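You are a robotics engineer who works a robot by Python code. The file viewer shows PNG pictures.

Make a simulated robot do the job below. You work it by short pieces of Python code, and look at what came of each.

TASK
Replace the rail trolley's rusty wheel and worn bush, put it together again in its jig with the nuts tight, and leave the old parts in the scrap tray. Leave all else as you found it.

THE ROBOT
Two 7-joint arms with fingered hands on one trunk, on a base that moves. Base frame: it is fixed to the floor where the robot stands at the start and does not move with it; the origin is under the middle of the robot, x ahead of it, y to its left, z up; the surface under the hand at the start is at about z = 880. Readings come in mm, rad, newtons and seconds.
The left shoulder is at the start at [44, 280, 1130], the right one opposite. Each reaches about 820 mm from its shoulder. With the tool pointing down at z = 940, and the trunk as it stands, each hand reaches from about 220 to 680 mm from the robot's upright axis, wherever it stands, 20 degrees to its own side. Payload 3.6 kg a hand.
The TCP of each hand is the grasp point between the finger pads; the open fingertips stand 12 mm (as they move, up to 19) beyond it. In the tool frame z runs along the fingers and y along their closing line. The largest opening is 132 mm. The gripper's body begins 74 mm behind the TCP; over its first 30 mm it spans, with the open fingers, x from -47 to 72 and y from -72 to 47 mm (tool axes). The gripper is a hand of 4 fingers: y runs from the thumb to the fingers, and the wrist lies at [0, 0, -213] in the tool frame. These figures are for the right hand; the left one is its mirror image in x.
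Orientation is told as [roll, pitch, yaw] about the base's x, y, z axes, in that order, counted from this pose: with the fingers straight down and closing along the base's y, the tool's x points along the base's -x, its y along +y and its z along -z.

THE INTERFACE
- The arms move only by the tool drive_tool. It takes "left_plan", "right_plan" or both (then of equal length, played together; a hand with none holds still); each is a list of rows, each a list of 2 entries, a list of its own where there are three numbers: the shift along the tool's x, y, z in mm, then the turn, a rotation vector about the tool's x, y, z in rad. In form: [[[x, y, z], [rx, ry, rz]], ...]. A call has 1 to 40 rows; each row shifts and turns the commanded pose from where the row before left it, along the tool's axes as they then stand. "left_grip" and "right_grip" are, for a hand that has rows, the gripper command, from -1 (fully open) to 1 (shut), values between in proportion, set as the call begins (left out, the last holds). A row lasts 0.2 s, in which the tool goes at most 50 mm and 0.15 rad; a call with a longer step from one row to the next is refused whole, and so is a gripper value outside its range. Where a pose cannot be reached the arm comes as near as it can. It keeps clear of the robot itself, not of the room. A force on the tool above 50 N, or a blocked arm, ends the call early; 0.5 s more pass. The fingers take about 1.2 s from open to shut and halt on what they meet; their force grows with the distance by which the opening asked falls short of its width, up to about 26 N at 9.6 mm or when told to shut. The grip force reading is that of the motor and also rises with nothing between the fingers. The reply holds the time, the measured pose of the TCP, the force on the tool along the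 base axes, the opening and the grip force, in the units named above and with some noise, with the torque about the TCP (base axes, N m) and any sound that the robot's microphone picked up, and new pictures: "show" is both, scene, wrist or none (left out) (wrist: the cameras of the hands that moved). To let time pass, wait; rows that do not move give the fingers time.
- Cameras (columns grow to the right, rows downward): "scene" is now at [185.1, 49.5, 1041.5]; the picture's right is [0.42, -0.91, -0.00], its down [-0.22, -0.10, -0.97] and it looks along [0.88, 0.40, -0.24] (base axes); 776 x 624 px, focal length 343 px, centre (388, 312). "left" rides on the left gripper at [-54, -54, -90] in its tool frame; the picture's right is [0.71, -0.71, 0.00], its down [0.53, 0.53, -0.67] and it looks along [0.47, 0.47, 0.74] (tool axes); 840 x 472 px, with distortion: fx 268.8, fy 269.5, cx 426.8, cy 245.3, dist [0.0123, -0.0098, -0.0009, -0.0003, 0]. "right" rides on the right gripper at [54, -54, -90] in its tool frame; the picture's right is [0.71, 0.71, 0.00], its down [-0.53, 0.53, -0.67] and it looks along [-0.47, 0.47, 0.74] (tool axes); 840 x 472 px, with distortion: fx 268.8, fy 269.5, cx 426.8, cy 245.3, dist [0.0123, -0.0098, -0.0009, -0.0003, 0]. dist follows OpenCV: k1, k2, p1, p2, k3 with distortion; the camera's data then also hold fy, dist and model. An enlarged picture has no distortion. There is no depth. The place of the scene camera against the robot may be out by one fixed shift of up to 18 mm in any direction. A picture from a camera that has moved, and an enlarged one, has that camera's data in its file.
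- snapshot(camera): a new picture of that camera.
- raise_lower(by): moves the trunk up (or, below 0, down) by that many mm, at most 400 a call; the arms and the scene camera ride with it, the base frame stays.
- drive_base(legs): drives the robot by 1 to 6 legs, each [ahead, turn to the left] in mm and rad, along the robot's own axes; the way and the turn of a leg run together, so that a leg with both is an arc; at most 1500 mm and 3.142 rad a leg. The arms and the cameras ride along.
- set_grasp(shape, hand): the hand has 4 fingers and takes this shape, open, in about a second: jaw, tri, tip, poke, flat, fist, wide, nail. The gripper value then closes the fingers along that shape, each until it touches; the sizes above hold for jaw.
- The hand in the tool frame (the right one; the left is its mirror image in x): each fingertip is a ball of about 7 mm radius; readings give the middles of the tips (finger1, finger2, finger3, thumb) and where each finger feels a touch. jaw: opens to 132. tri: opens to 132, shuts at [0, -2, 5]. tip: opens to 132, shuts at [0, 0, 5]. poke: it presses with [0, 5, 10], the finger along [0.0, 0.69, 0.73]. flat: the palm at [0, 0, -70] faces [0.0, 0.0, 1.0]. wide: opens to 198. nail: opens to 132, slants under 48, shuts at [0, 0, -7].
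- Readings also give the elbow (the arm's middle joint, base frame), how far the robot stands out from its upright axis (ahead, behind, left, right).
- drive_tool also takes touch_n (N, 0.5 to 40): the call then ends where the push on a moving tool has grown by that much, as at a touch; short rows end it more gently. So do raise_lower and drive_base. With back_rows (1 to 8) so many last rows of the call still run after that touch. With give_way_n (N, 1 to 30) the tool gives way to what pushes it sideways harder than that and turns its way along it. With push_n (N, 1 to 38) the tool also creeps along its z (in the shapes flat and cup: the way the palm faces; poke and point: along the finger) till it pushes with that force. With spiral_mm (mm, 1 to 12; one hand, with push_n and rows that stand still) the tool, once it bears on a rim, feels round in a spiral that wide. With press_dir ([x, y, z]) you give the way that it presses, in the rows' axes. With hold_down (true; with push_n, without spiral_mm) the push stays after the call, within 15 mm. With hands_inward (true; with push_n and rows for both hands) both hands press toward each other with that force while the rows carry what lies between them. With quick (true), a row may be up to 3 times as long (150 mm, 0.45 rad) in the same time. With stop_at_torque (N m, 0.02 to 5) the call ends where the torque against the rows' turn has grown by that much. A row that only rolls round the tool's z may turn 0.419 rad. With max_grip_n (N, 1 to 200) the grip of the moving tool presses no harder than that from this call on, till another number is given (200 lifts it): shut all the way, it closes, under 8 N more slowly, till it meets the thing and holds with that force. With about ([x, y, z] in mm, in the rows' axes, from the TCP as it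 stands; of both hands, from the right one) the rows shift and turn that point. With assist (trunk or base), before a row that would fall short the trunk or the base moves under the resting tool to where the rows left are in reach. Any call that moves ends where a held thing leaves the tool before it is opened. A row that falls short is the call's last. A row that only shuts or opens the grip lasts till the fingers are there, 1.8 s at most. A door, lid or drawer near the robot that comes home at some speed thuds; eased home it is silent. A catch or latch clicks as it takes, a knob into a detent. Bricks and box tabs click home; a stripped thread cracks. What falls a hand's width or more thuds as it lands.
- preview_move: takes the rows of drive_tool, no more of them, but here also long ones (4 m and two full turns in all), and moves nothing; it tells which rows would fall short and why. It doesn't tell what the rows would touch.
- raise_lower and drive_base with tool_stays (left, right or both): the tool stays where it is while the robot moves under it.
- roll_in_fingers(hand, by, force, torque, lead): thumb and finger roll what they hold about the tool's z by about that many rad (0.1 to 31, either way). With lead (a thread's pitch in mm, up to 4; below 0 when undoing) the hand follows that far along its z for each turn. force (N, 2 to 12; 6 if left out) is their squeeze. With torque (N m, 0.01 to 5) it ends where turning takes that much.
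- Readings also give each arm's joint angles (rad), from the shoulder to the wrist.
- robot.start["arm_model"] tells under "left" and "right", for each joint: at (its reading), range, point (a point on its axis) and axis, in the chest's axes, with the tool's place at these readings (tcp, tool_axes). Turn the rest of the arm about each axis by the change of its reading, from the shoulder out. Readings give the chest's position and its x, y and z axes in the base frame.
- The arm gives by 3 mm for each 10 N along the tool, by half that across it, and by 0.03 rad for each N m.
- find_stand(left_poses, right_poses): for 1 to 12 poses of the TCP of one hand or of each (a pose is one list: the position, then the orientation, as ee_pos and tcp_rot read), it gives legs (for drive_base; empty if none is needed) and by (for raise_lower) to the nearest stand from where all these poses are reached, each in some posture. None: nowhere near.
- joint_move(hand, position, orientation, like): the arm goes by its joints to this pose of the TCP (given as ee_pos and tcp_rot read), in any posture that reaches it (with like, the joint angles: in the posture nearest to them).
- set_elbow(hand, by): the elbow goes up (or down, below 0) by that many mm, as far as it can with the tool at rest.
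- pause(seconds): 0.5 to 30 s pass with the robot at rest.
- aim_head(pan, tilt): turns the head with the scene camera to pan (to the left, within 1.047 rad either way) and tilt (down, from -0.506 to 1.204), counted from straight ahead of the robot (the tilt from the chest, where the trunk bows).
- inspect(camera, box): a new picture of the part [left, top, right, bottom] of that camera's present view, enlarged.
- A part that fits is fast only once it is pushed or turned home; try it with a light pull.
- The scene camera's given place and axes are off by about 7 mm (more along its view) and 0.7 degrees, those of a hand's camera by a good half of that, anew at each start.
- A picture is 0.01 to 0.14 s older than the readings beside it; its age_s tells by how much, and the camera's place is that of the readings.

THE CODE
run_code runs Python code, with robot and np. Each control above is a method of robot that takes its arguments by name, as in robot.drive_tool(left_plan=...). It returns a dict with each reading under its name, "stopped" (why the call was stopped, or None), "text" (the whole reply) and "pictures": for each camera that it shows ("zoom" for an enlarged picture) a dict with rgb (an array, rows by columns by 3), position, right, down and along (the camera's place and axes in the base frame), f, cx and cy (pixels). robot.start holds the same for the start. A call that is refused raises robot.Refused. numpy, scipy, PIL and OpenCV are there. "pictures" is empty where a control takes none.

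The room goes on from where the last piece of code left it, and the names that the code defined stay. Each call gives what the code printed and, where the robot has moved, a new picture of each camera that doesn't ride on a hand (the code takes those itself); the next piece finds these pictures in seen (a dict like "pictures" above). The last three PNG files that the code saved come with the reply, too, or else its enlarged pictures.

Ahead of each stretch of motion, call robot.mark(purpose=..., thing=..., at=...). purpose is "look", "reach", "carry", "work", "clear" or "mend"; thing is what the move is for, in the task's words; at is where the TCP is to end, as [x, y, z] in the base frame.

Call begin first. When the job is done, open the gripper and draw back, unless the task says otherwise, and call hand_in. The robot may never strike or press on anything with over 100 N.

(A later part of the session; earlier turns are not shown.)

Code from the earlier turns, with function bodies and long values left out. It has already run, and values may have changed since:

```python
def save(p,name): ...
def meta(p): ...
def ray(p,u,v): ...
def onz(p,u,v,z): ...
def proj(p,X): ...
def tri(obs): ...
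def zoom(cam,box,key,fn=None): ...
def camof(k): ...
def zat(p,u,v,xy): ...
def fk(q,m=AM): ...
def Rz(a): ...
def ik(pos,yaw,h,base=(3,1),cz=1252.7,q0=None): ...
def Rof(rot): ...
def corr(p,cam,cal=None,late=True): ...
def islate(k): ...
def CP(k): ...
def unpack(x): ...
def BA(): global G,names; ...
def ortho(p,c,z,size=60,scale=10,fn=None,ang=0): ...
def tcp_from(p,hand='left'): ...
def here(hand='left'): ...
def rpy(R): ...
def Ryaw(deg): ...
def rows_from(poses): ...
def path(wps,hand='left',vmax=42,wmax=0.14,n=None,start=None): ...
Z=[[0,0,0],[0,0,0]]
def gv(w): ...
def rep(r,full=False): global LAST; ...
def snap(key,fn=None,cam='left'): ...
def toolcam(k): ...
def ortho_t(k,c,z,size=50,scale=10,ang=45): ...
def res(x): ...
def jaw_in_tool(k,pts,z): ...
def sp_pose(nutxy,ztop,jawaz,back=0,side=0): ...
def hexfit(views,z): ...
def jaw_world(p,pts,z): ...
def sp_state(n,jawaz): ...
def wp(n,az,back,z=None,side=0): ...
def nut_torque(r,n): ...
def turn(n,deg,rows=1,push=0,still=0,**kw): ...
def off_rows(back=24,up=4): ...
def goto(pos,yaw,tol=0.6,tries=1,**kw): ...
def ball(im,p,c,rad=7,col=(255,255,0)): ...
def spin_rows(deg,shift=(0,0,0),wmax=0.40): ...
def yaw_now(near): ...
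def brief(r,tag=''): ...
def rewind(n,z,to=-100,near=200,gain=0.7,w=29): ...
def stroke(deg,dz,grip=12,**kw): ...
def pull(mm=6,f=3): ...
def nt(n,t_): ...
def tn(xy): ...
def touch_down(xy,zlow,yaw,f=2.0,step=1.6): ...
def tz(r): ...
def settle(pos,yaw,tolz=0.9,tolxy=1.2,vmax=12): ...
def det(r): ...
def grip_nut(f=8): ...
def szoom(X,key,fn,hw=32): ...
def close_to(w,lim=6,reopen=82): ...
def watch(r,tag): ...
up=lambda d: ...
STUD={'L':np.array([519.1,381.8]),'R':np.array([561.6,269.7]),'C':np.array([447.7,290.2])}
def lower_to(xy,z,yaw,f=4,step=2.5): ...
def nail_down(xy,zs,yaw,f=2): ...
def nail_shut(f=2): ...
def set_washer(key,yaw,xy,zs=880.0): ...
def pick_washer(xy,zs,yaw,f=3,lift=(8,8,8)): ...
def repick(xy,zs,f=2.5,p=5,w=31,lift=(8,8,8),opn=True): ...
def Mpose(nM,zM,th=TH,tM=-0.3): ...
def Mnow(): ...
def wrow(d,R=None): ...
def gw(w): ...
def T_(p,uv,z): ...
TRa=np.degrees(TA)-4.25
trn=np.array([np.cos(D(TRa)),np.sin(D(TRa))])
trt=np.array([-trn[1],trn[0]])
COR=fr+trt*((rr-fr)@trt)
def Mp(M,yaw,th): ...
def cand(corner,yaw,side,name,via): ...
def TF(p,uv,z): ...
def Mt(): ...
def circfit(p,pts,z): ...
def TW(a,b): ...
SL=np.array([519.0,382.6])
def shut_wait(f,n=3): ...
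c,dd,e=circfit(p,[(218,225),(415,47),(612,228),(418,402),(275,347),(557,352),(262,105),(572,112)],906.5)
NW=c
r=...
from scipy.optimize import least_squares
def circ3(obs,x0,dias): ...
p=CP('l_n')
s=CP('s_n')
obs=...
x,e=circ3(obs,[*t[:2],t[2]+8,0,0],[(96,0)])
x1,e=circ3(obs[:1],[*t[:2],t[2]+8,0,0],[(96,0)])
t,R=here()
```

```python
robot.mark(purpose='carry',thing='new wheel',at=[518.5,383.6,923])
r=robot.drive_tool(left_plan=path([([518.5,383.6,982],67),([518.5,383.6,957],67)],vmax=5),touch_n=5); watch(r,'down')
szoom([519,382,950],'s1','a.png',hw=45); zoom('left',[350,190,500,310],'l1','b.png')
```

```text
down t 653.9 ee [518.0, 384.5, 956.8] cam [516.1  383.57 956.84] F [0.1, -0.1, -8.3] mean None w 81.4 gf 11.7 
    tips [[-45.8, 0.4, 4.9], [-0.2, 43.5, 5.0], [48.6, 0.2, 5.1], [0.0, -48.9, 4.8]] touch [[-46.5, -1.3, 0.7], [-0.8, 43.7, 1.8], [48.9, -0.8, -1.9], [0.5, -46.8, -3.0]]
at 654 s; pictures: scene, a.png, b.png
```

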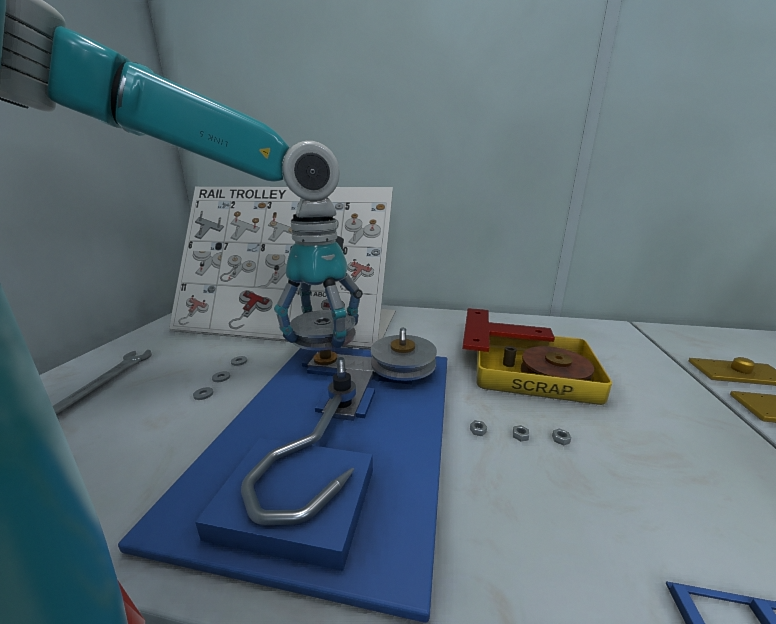

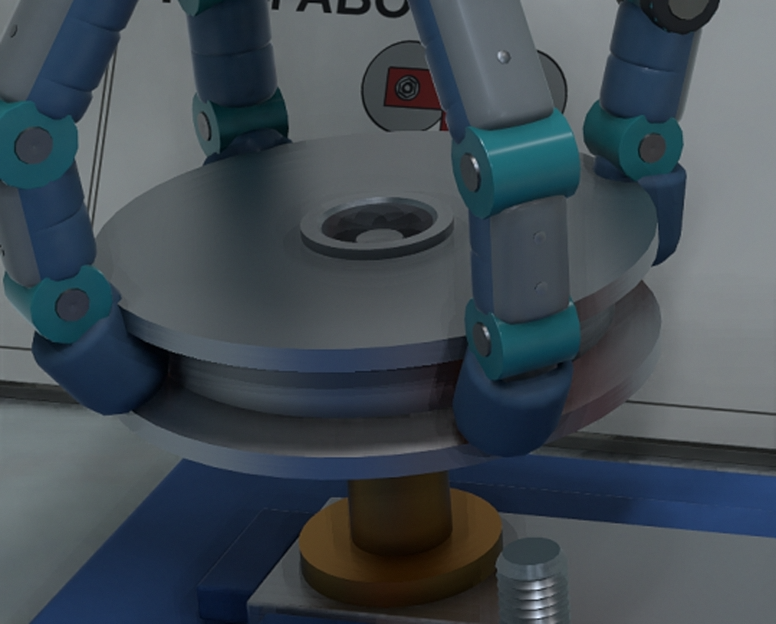

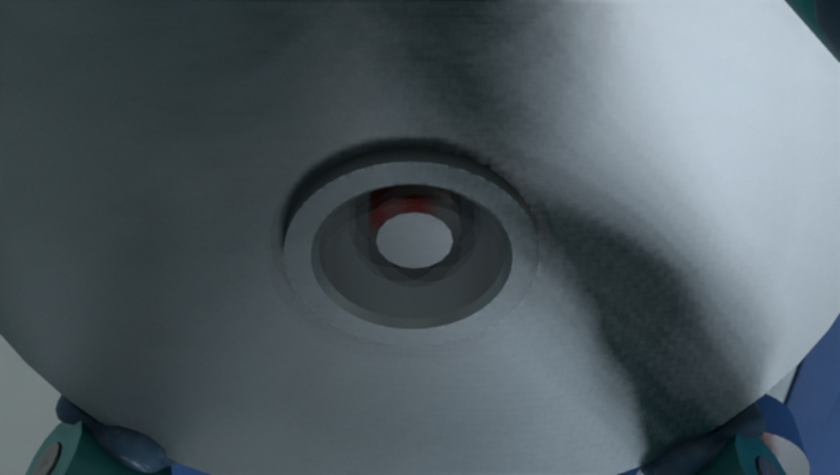

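```python
p=CP('l1')
print('hub outer',circfit(p,[(284,255),(538,248),(410,161),(412,342)],966.8))
print('bore',circfit(p,[(312,257),(513,254),(412,185),(412,328)],966.8))
print('stud top',circfit(p,[(376,240),(453,239),(414,212),(414,268)],963.7))
print(here()[0], STUD)
```

```text
hub outer (array([516.4, 382.4]), np.float64(25.8), array([ 0.1,  0.1, -0.1, -0.1]))
bore (array([516.1, 382.1]), np.float64(20.5), array([ 0.,  0., -0., -0.]))
stud top (array([516.2, 381.9]), np.float64(8.1), array([ 0.,  0., -0., -0.]))
[516.1  383.57 956.84] {'L': array([519.1, 381.8]), 'R': array([561.6, 269.7]), 'C': array([447.7, 290.2])}
at 654 s; pictures: none, as the robot has not moved
```

```python
t,R=here()
r=robot.drive_tool(left_plan=[wrow([0.15,0,-2.0],R)]*3+[wrow([0,0,-2.5],R)]*4,touch_n=5); watch(r,'down')
szoom([519,382,935],'s1','a.png',hw=45); zoom('left',[350,190,500,310],'l1','b.png')
```

```text
down t 655.8 ee [518.8, 384.5, 941.6] cam [519.07 383.92 940.37] F [0.2, 0.1, -9.4] mean None w 81.4 gf 11.9 
    tips [[-45.8, 0.4, 4.9], [-0.2, 43.5, 5.0], [48.6, 0.2, 5.1], [0.0, -48.9, 4.8]] touch [[-47.1, -0.4, 0.0], [-0.4, 44.2, 2.1], [49.1, -1.7, -1.5], [-0.1, -48.0, -3.2]]
at 656 s; pictures: scene, a.png, b.png
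```

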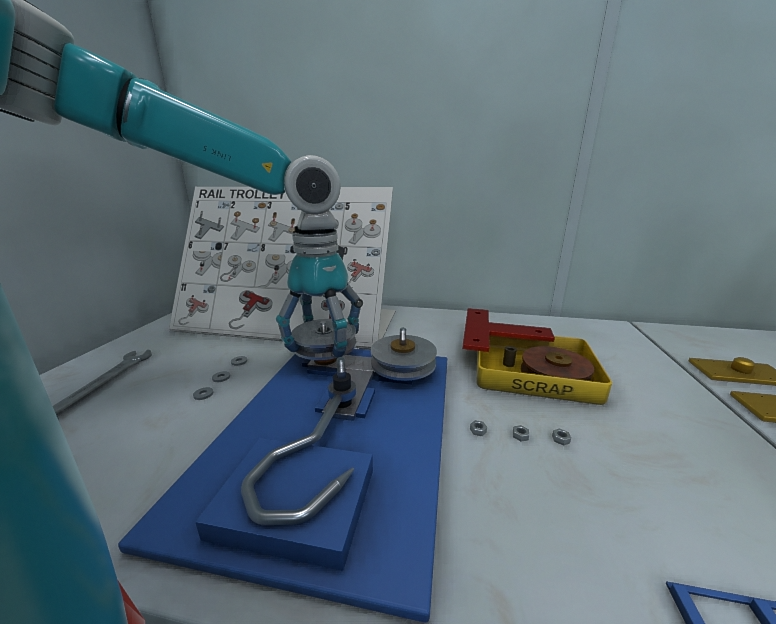

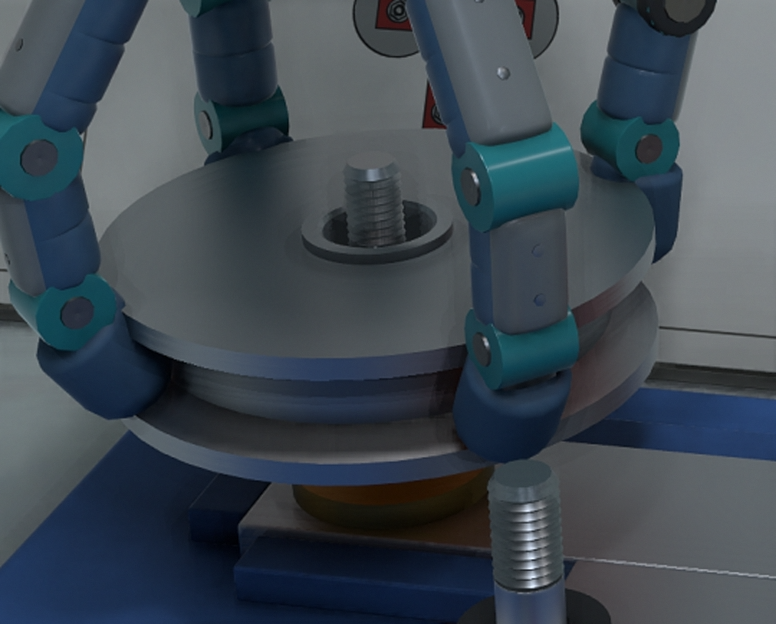

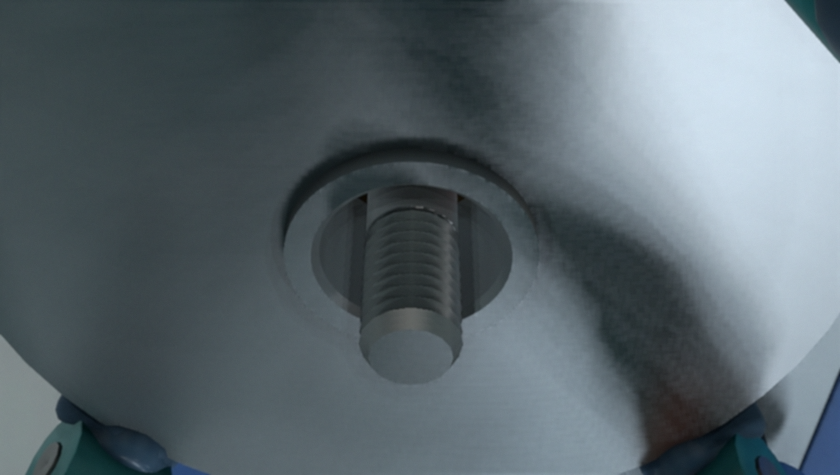

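```python
t,R=here()
r=robot.drive_tool(left_plan=[wrow([0,0,-4],R)]*3+[wrow([0,0,-1.8],R)]*5,touch_n=6); watch(r,'down')
szoom([519,382,925],'s1','a.png',hw=45); zoom('left',[350,190,500,340],'l1','b.png')
print([here()[0].round(2) for i in range(3)])
```

```text
down t 658.2 ee [517.9, 383.9, 921.3] cam [518.42 384.95 922.6 ] F [-0.1, -1.0, -6.7] mean None w 81.3 gf 11.8 stopped in row 8 (left hand): the force on the tool changed by as much as was asked; the commanded pose now lies on the row's line, as far along as the tool got
    tips [[-45.8, 0.4, 4.9], [-0.2, 43.5, 5.0], [48.6, 0.2, 5.1], [0.0, -48.9, 4.8]] touch [[-47.3, -1.1, 2.4], [-0.3, 44.5, 2.7], [49.5, -0.5, -1.7], [-0.5, -47.0, -4.5]]
[array([518.42, 384.95, 922.6 ]), array([518.42, 384.95, 922.6 ]), array([518.42, 384.95, 922.6 ])]
at 658 s; pictures: scene, a.png, b.png
```

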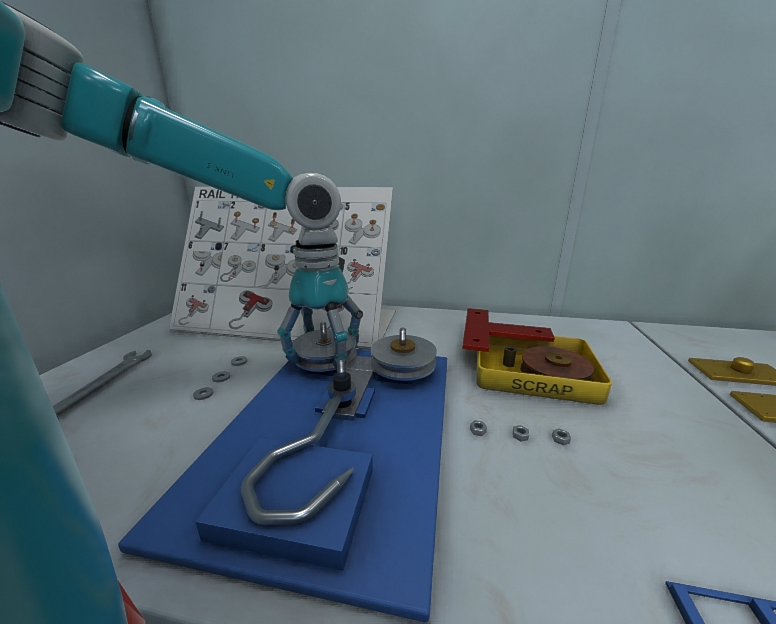

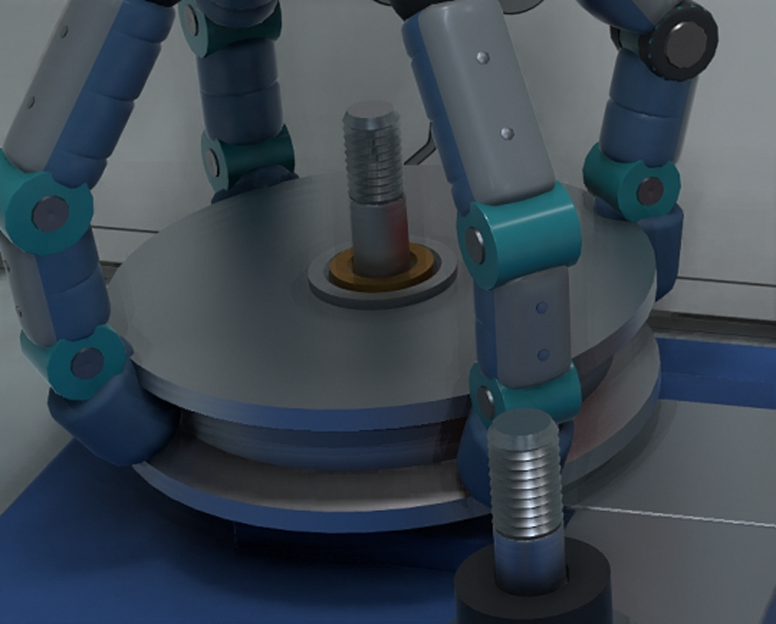

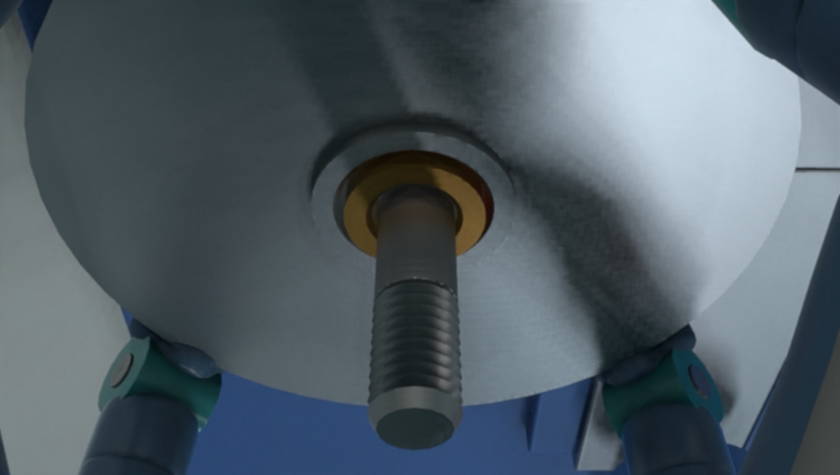

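```python
robot.mark(purpose='clear',thing='new wheel',at=[519,384,985])
r=robot.drive_tool(left_plan=[Z,Z],left_grip=gv(106),max_grip_n=10); watch(r,'open')
szoom([519,382,925],'s1','a.png',hw=45)
pl=path([([519,384,960],67),([540,345,1000],72),([650,140,1000],115),([684,78,955],TRa+110)])
print(len(pl),TRa); print(robot.preview_move(left_plan=pl)['text'])
```

```text
open t 660.3 ee [519.4, 384.2, 921.4] cam [518.46 385.68 921.08] F [-0.2, -0.7, -0.3] mean [0.02, 0.13, -0.6] w 104.7 gf 0.1 
    tips [[-60.2, 0.3, 5.5], [0.2, 60.0, 4.3], [60.4, 0.6, 5.0], [0.6, -60.6, 5.0]] touch None
13 17.45
every row is in reach
left fingertips at the last pose, as now bent (base frame): [[647.0, 124.0, 950.0], [635.0, 40.0, 950.0], [719.0, 29.0, 950.0], [731.0, 113.0, 950.0]]
at 660 s; pictures: scene, a.png
```

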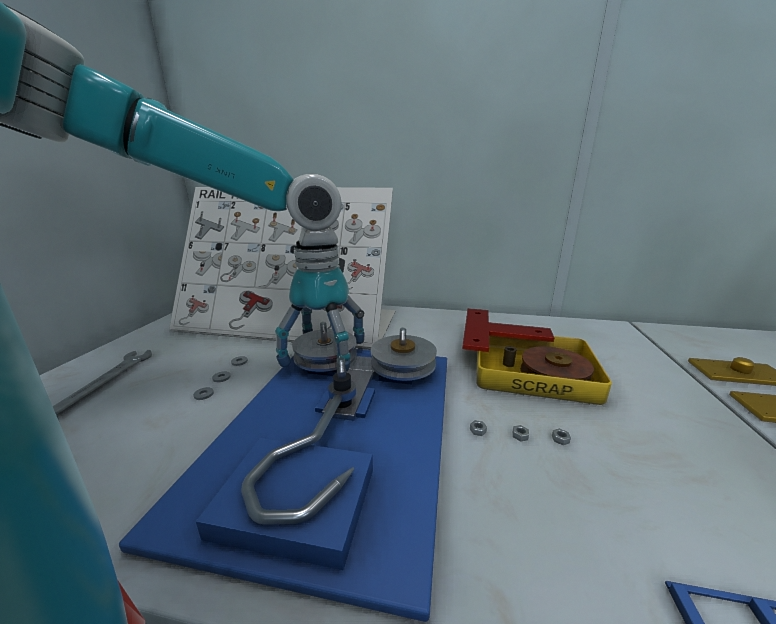

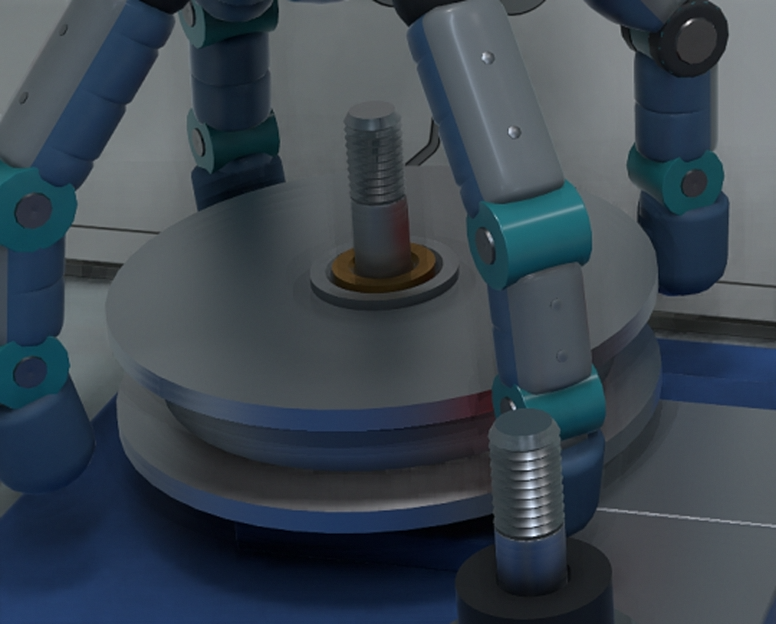

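```python
robot.mark(purpose='reach',thing='upper brass washer',at=[684,78,955])
pl=path([([519,383,945],67),([519,383,968],67),([540,345,1002],72),([650,140,1000],115),([684,78,955],TRa+110)],vmax=40)
r=robot.drive_tool(left_plan=pl,left_grip=gv(110)); brief(r,'over')
r=robot.set_grasp(shape='nail',hand='left'); brief(r,'nail'); det(r)
snap('l2','a.png'); zoom('left',[370,120,490,210],'l3','b.png'); szoom([684,78,915],'s2','c.png',hw=70)
```

```text
over t 663.4 [683.15  76.13 955.72] [  0.4  -0.1 127.4] F [0.5, 0.2, -2.1] Mz 0.03 w 108.6 gf 0.0  
nail t 664.3 [682.93  76.21 955.24] [  0.3  -0.1 127.3] F [0.2, -0.2, -0.1] Mz -0.01 w 132.1 gf 0.2  
    tips [[-94.0, -0.3, -7.7], [0.0, 72.5, 4.7], [92.2, 0.6, -6.1], [0.4, -72.5, 4.7]] touch None
at 664 s; pictures: scene, a.png, b.png, c.png
```

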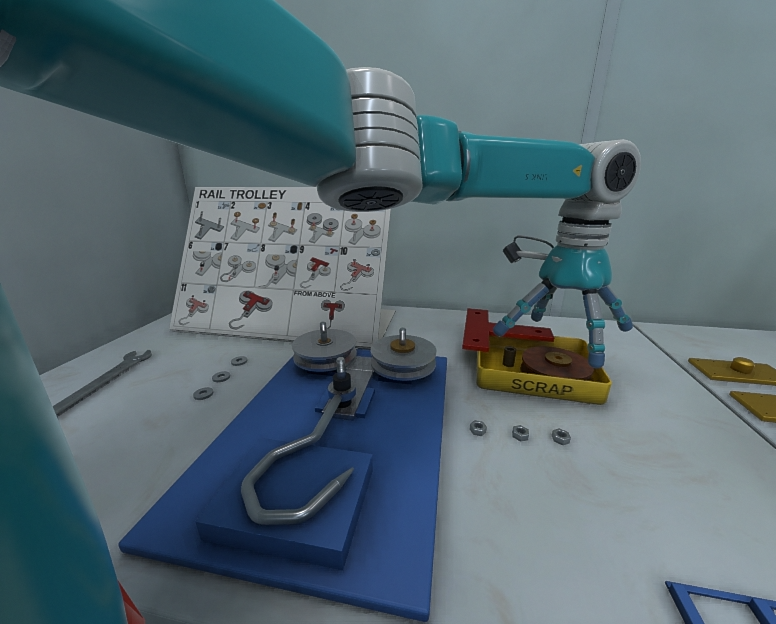

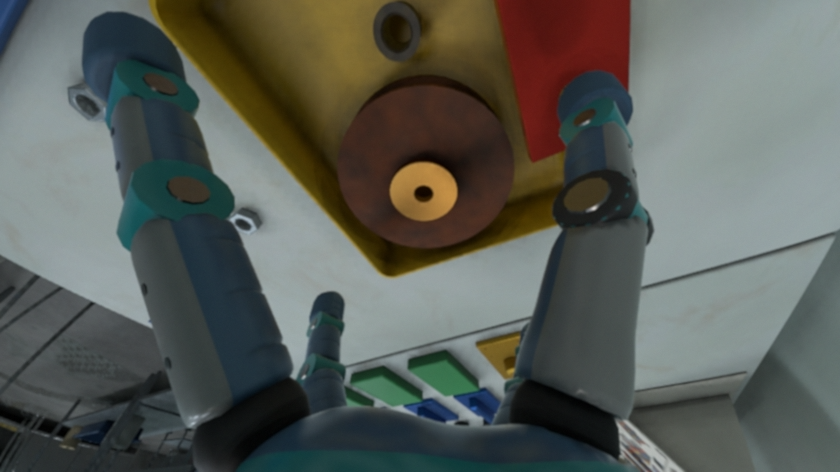

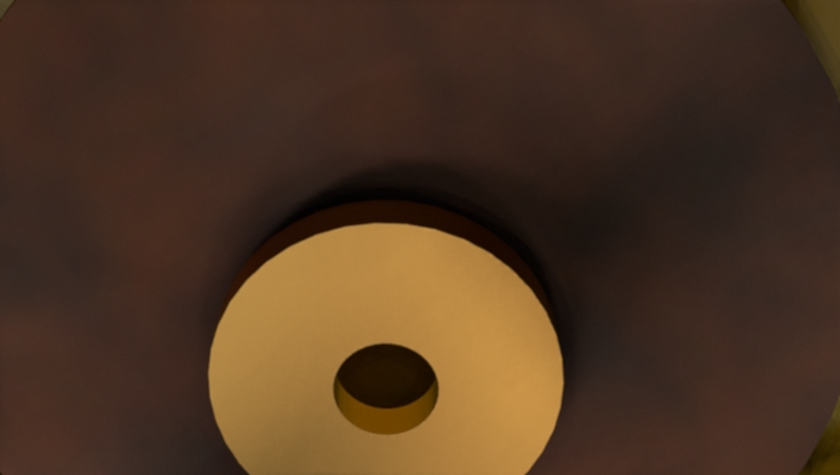

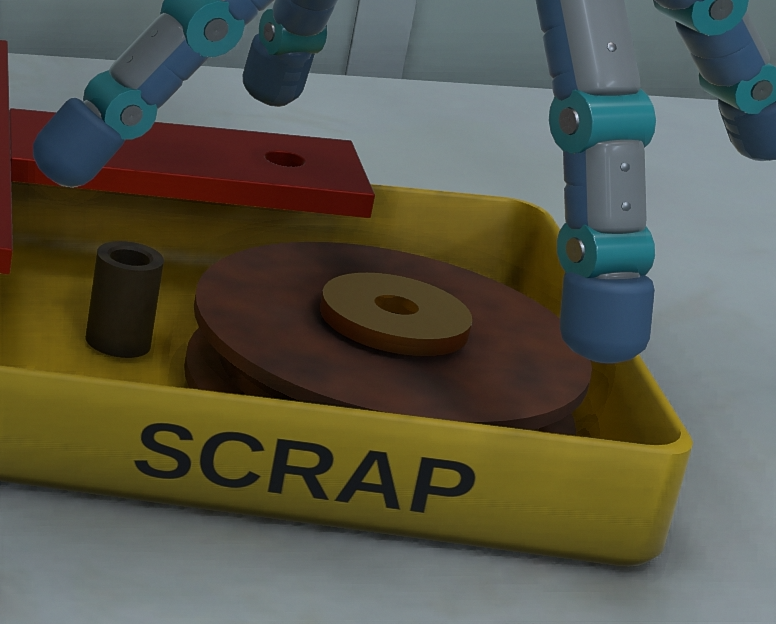

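```python
p=CP('l3'); s=CP('s2')
print(tri([(p,386,389),(s,397,304.5)]))
for z in (912,914,916,918):
    print(z,circfit(p,[(209,372),(564,378),(386,223),(250,272),(520,275),(245,465),(530,468)],z), circfit(s,[(323,292),(472,320),(380,273),(415,340)],z)[:2])
p2=CP('l2')
for z in (905,907,909): print(z,circfit(p2,[(338,165),(514,168),(426,83),(426,248),(365,104),(487,108)],z))
```

```text
(array([684.03,  75.58, 917.74]), [0.1, 0.1])
912 (array([683.6,  72.1]), np.float64(37.4), array([ 0. ,  0. , -0.2,  0.3, -0. , -0.2,  0.1])) (array([695.2,  76.2]), np.float64(37.1))
914 (array([683.8,  73.3]), np.float64(36.8), array([ 0. ,  0. , -0.2,  0.3, -0. , -0.2,  0.1])) (array([691.1,  76. ]), np.float64(36.9))
916 (array([684. ,  74.6]), np.float64(36.2), array([ 0. ,  0. , -0.2,  0.3, -0. , -0.2,  0.1])) (array([687. ,  75.8]), np.float64(36.6))
918 (array([684.1,  75.8]), np.float64(35.7), array([ 0. ,  0. , -0.2,  0.3, -0. , -0.2,  0.1])) (array([682.9,  75.7]), np.float64(36.3))
905 (array([684.9,  74.2]), np.float64(99.8), array([-0.8, -0.3,  0.4,  0.4,  0.5, -0.3]))
907 (array([685.1,  75.3]), np.float64(98.4), array([-0.8, -0.3,  0.4,  0.4,  0.5, -0.3]))
909 (array([685.2,  76.4]), np.float64(96.9), array([-0.8, -0.3,  0.4,  0.4,  0.5, -0.3]))
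at 664 s; pictures: none, as the robot has not moved
```

```python
BW=np.array([684.0,75.4]); YB=TRa+110
robot.mark(purpose='reach',thing='upper brass washer',at=[684,75.4,907])
r=robot.drive_tool(left_plan=path([([BW[0],BW[1],921],YB)],n=6)+[Z],left_grip=gv(45),max_grip_n=10); watch(r,'pre')
zoom('left',[340,160,510,300],'l3','a.png'); szoom([684,78,915],'s2','b.png',hw=50)
```

```text
pre t 666.2 ee [684.4, 76.4, 921.0] cam [684.83  75.53 921.21] F [-0.1, -0.1, 0.2] mean None w 49.8 gf 0.1 
    tips [[-93.4, 0.5, -7.3], [-0.1, 29.2, -6.7], [96.0, 0.1, -9.1], [0.3, -34.1, -1.8]] touch None
at 666 s; pictures: scene, a.png, b.png
```

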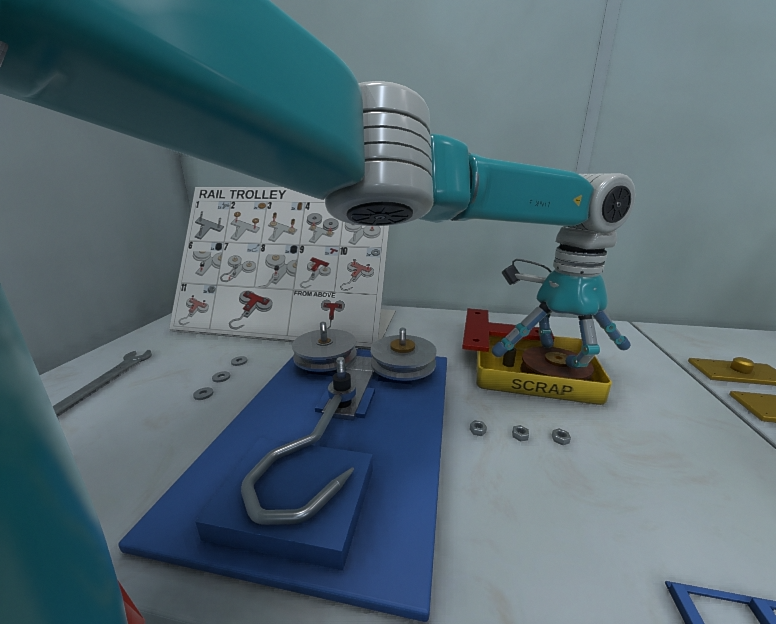

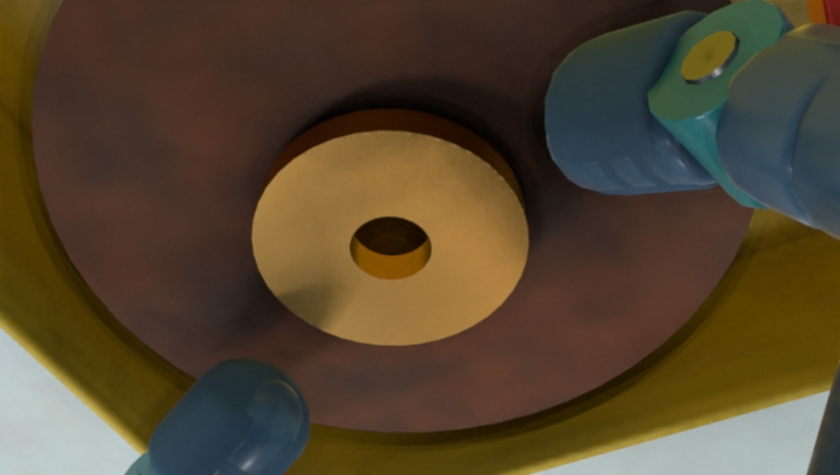

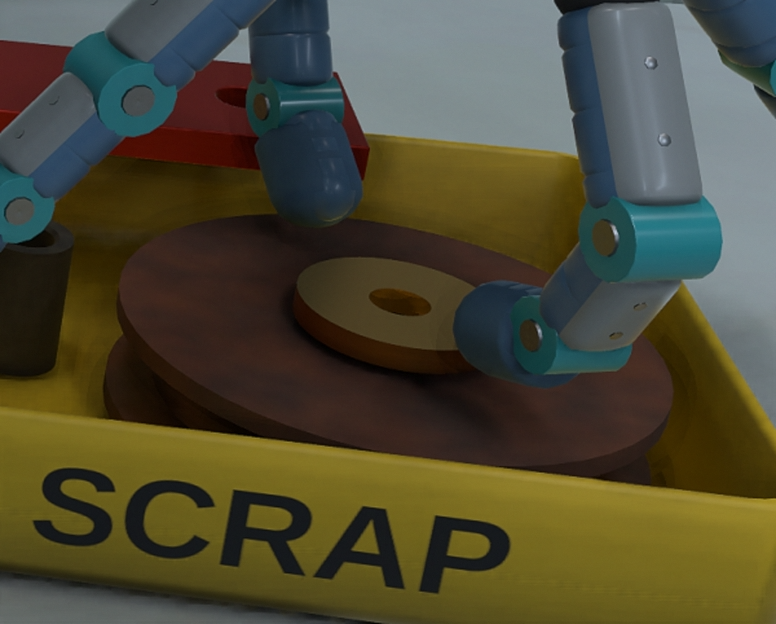

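```python
t,R=here(); s=CP('s2')
def onplane(p,u,v,x):
    o,d=ray(p,u,v); ot=R.T@(o-t); dt=R.T@d; return (ot+dt*(x-ot[0])/dt[0]).round(1)
print('cam in tool',R.T@(ray(s,300,300)[0]-t))
for nm,uv,x in [('tipc',(492,322),0),('dist',(532,333),-9),('mid',(606,238),-10),('th dist',(262,107),-9)]:
    print(nm,onplane(s,*uv,x))
p=CP('l3')
print('thumb dist',onplane(p,708,57,-9))
d=BW-COR; print('washer tray',d@trn,d@trt)
p2=CP('l2'); print([TF(p2,uv,923) for uv in [(497,2),(515,90),(532,160)]])
print(circfit(p,[(252,232),(529,238),(390,130),(390,345)],917.3))
```

```text
cam in tool [-289.22  421.39 -245.84]
tipc [ 0.  26.2 -6.6]
dist [ -9.   48.9 -17.9]
mid [-10.   62.1 -43. ]
th dist [ -9.  -42.7 -17.2]
thumb dist [ -9.  -46.4 -18.3]
washer tray 49.355475415619054 56.51488939734367
[array([104.3, 114.9]), array([103.9,  86.7]), array([104.7,  54.4])]
(array([683.2,  75.7]), np.float64(36.0), array([-0., -0.,  0.,  0.]))
at 666 s; pictures: none, as the robot has not moved
```

```python
YB=TRa+114
r=robot.drive_tool(left_plan=path([([682.6,75.0,914],YB)],n=3)+[Z],left_grip=gv(41.5),max_grip_n=10,touch_n=3); watch(r,'pre')
zoom('left',[340,160,510,300],'l3','a.png'); szoom([684,78,915],'s2','b.png',hw=50)
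```

```text
pre t 667.5 ee [682.1, 74.7, 913.8] cam [682.55  74.55 913.17] F [-0.3, -0.2, -0.1] mean None w 40.4 gf 0.0 
    tips [[-95.6, 0.3, -7.4], [-0.9, 27.6, -6.7], [93.2, -0.1, -7.3], [-0.4, -28.1, -7.2]] touch None
at 667 s; pictures: scene, a.png, b.png
```

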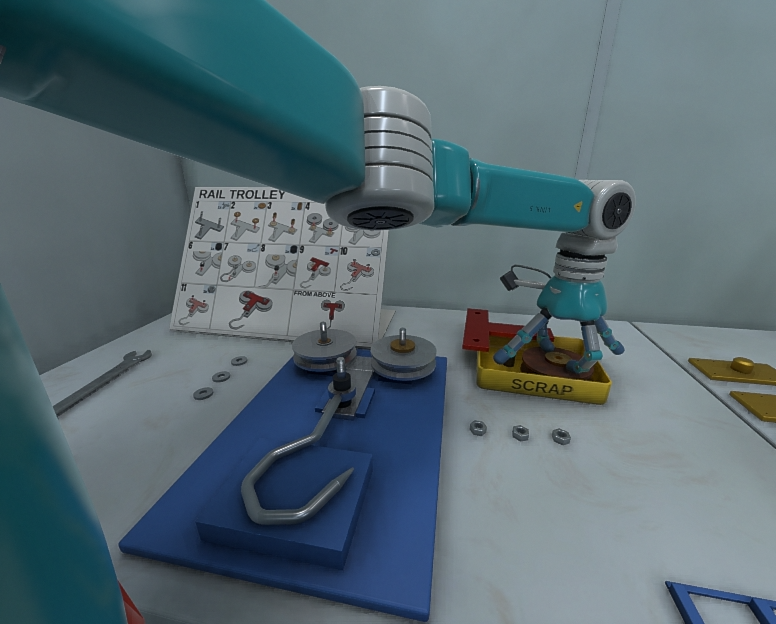

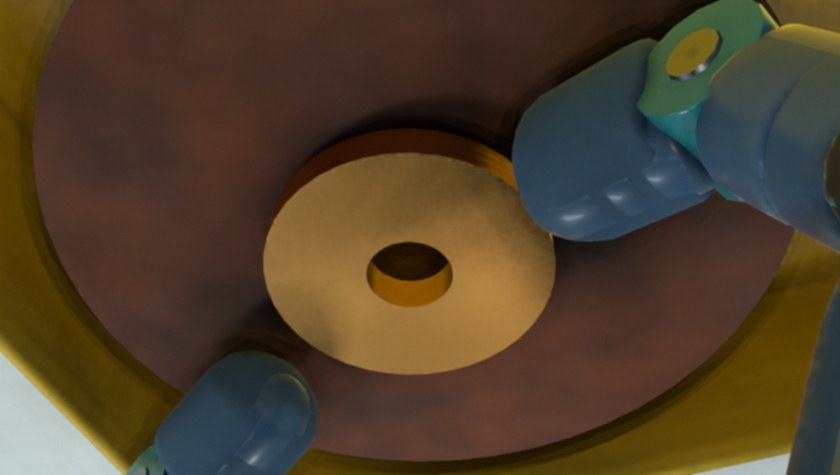

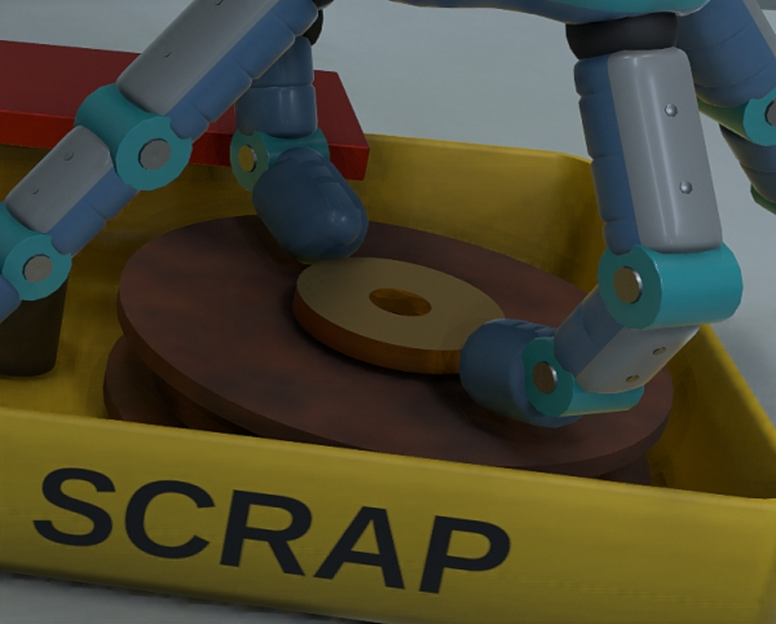

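```python
r=robot.drive_tool(left_plan=[up(-2.5),up(-1.5),up(-1),Z,Z],push_n=4.5); watch(r,'press')
r=robot.drive_tool(left_plan=[Z]*2,left_grip=1,max_grip_n=4); watch(r,'shut')
zoom('left',[340,160,510,300],'l3','a.png'); szoom([684,78,915],'s2','b.png',hw=50)
```

```text
press t 668.7 ee [682.5, 74.7, 907.4] cam [683.58  74.78 907.81] F [0.6, -0.4, 5.1] mean [0.45, 1.28, 5.83] w 41.2 gf 0.1 
    tips [[-95.6, 0.3, -7.4], [-0.7, 26.2, -8.1], [93.9, 0.2, -7.5], [-0.1, -27.3, -6.7]] touch [None, [-0.1, 23.7, -0.4], None, [-1.3, -25.8, -1.5]]
shut t 669.6 ee [682.3, 74.2, 906.9] cam [683.45  74.31 907.37] F [-0.3, 0.4, 3.2] mean [0.21, 0.42, 4.19] w 33.7 gf 4.1 
    tips [[-91.7, 0.3, -5.3], [-0.1, 22.7, -8.9], [92.8, 0.0, -6.1], [-0.3, -23.4, -8.3]] touch [None, [1.5, 19.4, -5.8], None, [0.1, -19.5, -4.2]]
at 670 s; pictures: scene, a.png, b.png
```

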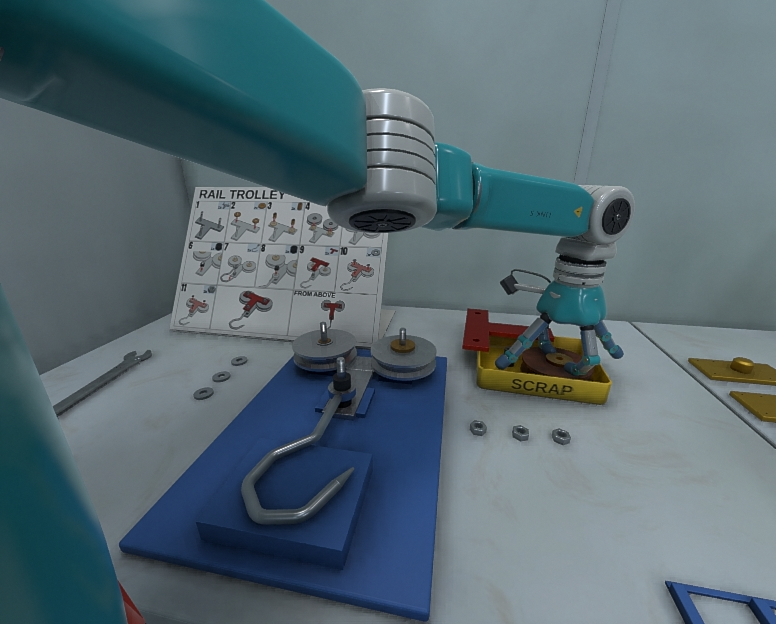

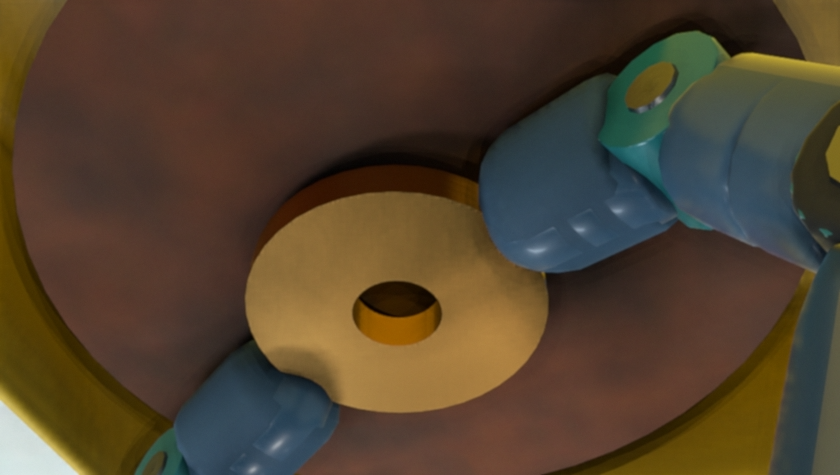

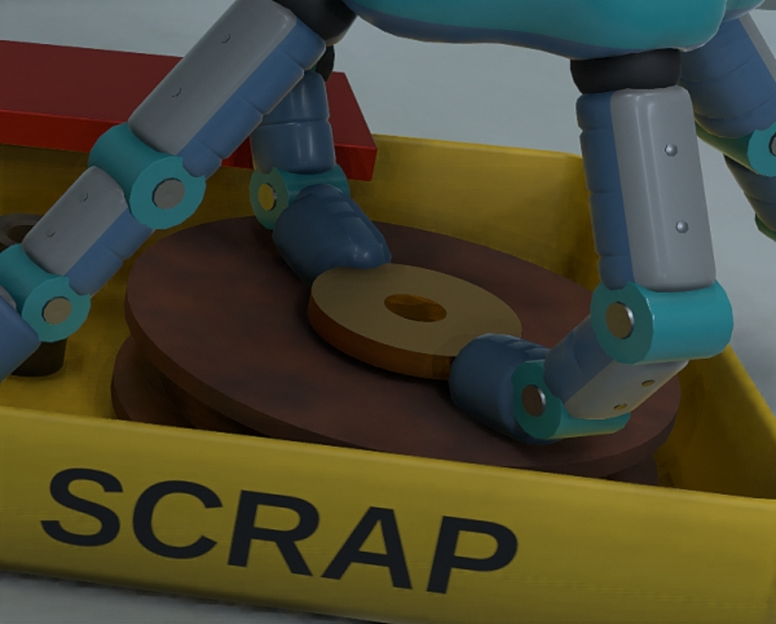

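```python
robot.mark(purpose='carry',thing='upper brass washer',at=[519,382,936])
r=robot.drive_tool(left_plan=[up(6),up(8),up(8)]); watch(r,'lift')
zoom('left',[340,160,510,300],'l3','a.png'); szoom([684,78,925],'s2','b.png',hw=50)
```

```text
lift t 670.6 ee [682.9, 73.7, 928.4] cam [682.08  73.91 927.2 ] F [0.2, -0.4, -0.9] mean None w 31.9 gf 3.7 
    tips [[-88.8, -0.2, -3.3], [0.1, 22.5, -6.9], [83.7, 0.2, -0.5], [-0.2, -21.9, -6.5]] touch [None, [1.1, 17.0, -7.0], None, [-1.3, -18.2, -7.5]]
at 671 s; pictures: scene, a.png, b.png
```

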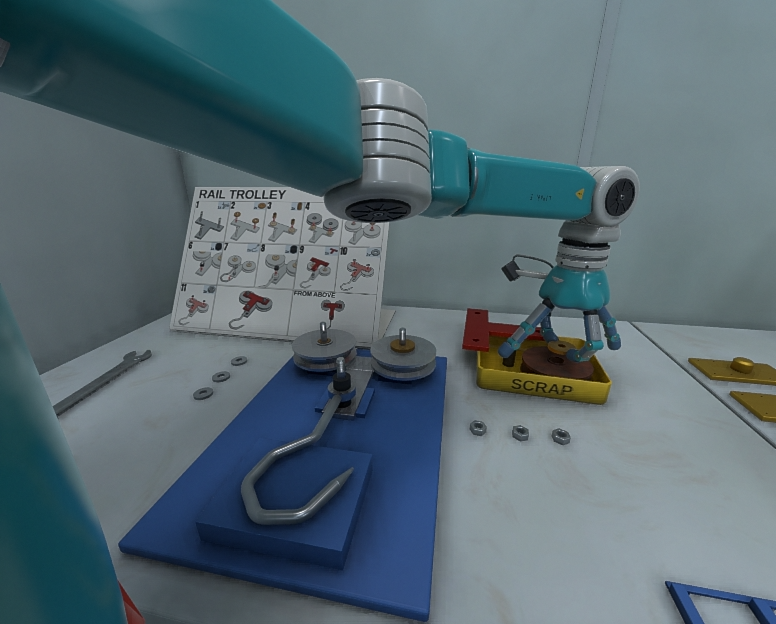

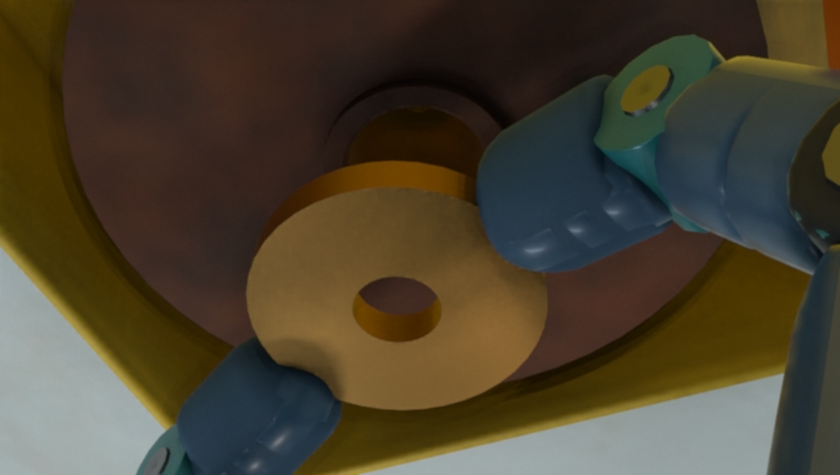

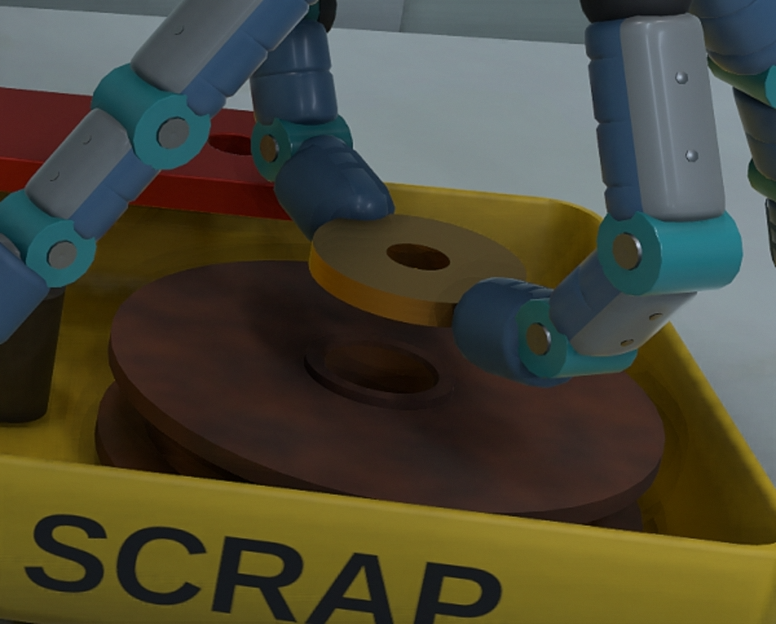

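```python
pl=path([([680,80,955],YB),([650,140,986],120),([545,335,988],84),([519,382.3,976],77),([519,382.3,969],77)],vmax=26,wmax=0.1)
print(len(pl)); r=robot.drive_tool(left_plan=pl+[Z]); watch(r,'over')
zoom('left',[370,200,480,310],'l3','a.png'); szoom([519,382,965],'s2','b.png',hw=32)
```

```text
18
over t 674.7 ee [519.6, 382.4, 967.8] cam [519.57 382.56 967.42] F [-0.1, -0.4, -0.4] mean None w 31.9 gf 3.8 
    tips [[-88.8, -0.2, -3.3], [0.1, 22.5, -6.9], [83.5, 0.2, 0.1], [-0.2, -21.9, -6.5]] touch [None, [1.1, 16.7, -7.0], None, [-1.1, -17.3, -7.0]]
at 675 s; pictures: scene, a.png, b.png
```

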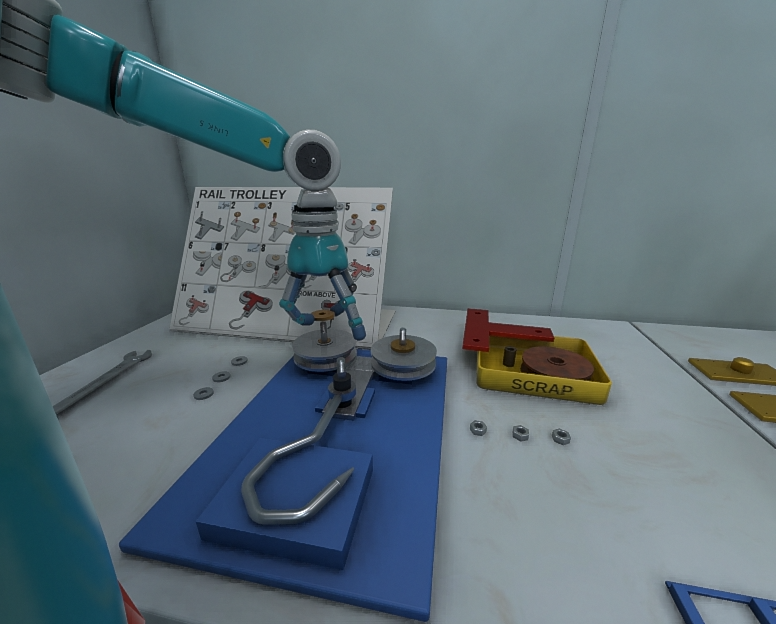

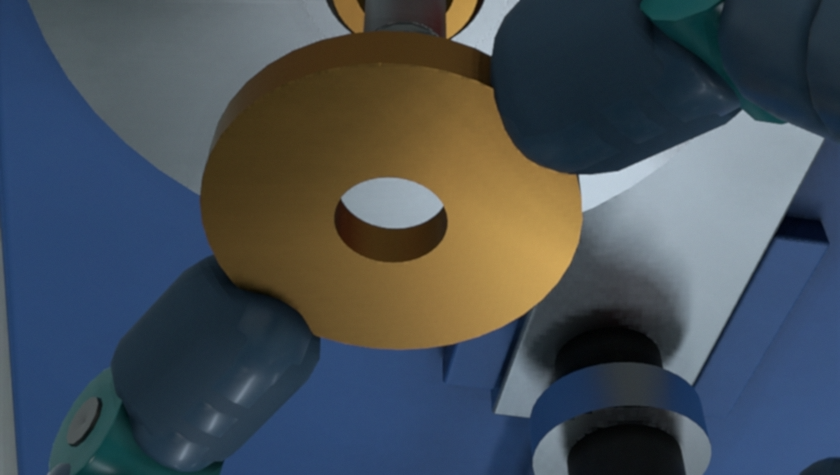

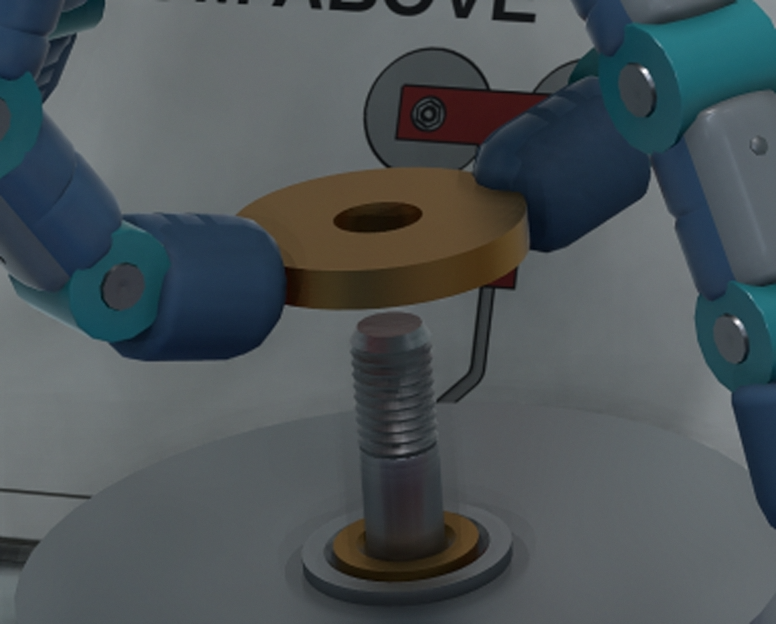

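```python
p=CP('l3'); s=CP('s2')
H,e=tri([(p,391,219.5),(s,377.5,216.5)]); print('hole top',H,e,'rel tcp',H-here()[0])
for z in (H[2]-1,H[2],H[2]+1): print(circfit(p,[(201,203),(583,213),(390,63),(395,350),(335,219)][:4],z),circfit(p,[(335,219),(448,220),(390,177),(393,262)],z))
print('stud top scene',onz(s,391,325,963.7), 'proj of stud in hand',proj(p,[519,382.3,963.7]),proj(p,[519,382.3,948]),proj(p,[519,382.3,934.3]))
zoom('left',[380,150,470,230],'l4','a.png')
```

```text
hole top [520.6  384.35 976.95] [0.4, 0.4] rel tcp [1.04 1.79 9.53]
(array([519.8, 383.3]), np.float64(36.3), array([-0.2, -0.2,  0.3,  0.2])) (array([520. , 383.5]), np.float64(10.8), array([-0.1, -0.1,  0.1,  0.1]))
(array([520.6, 383.7]), np.float64(35.8), array([-0.2, -0.2,  0.3,  0.2])) (array([520.8, 383.9]), np.float64(10.7), array([-0.1, -0.1,  0.1,  0.1]))
(array([521.5, 384.2]), np.float64(35.4), array([-0.2, -0.2,  0.2,  0.2])) (array([521.6, 384.4]), np.float64(10.5), array([-0.1, -0.1,  0.1,  0.1]))
stud top scene [518.82 382.34 963.7 ] proj of stud in hand [398.48 149.54] [400.47  60.58] [401.94  -5.06]
at 675 s; pictures: a.png
```

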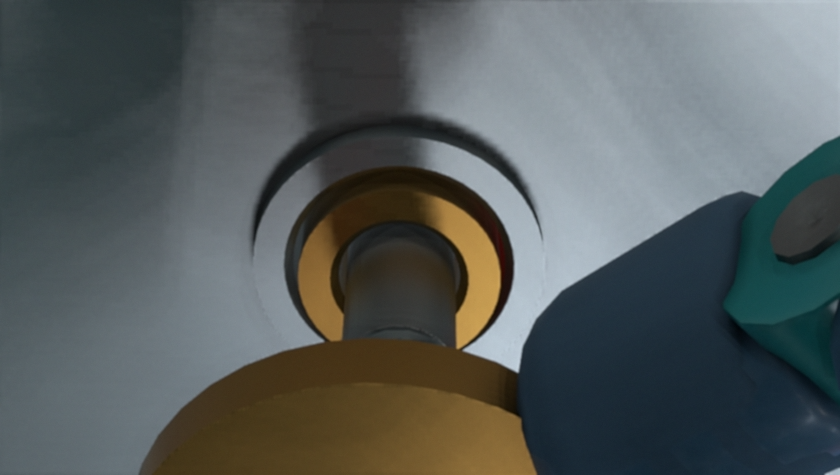

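```python
q=CP('l4'); c,dia,res=circfit(q,[(298,262),(502,262),(400,183),(330,208),(470,208),(325,335),(472,335)],934.3); print(c,dia,res)
hole=np.array([520.4,383.8])
d=0.5*(c+np.array([518.8,382.3]))-hole; print('shift',d)
t,R=here()
r=robot.drive_tool(left_plan=[wrow([d[0]*0.6,d[1]*0.6,-2.5],R),wrow([d[0]*0.4,d[1]*0.4,-2.0],R),wrow([0,0,-1.0],R),Z],touch_n=2); watch(r,'low')
zoom('left',[370,170,480,280],'l3','a.png'); szoom([519,382,965],'s2','b.png',hw=32)
```

```text
[520.3 382.6] 18.0 [-0.1  0.   0.1 -0.1  0.   0.1 -0.1]
shift [-0.85 -1.35]
low t 675.7 ee [517.7, 382.3, 964.1] cam [518.22 381.56 963.26] F [0.2, -0.1, -1.0] mean None w 31.9 gf 4.1 
    tips [[-88.8, -0.2, -3.3], [0.1, 22.5, -6.9], [83.5, 0.2, 0.1], [-0.2, -21.9, -6.5]] touch [None, [1.3, 16.7, -7.3], None, [-1.3, -16.7, -6.5]]
at 676 s; pictures: scene, a.png, b.png
```

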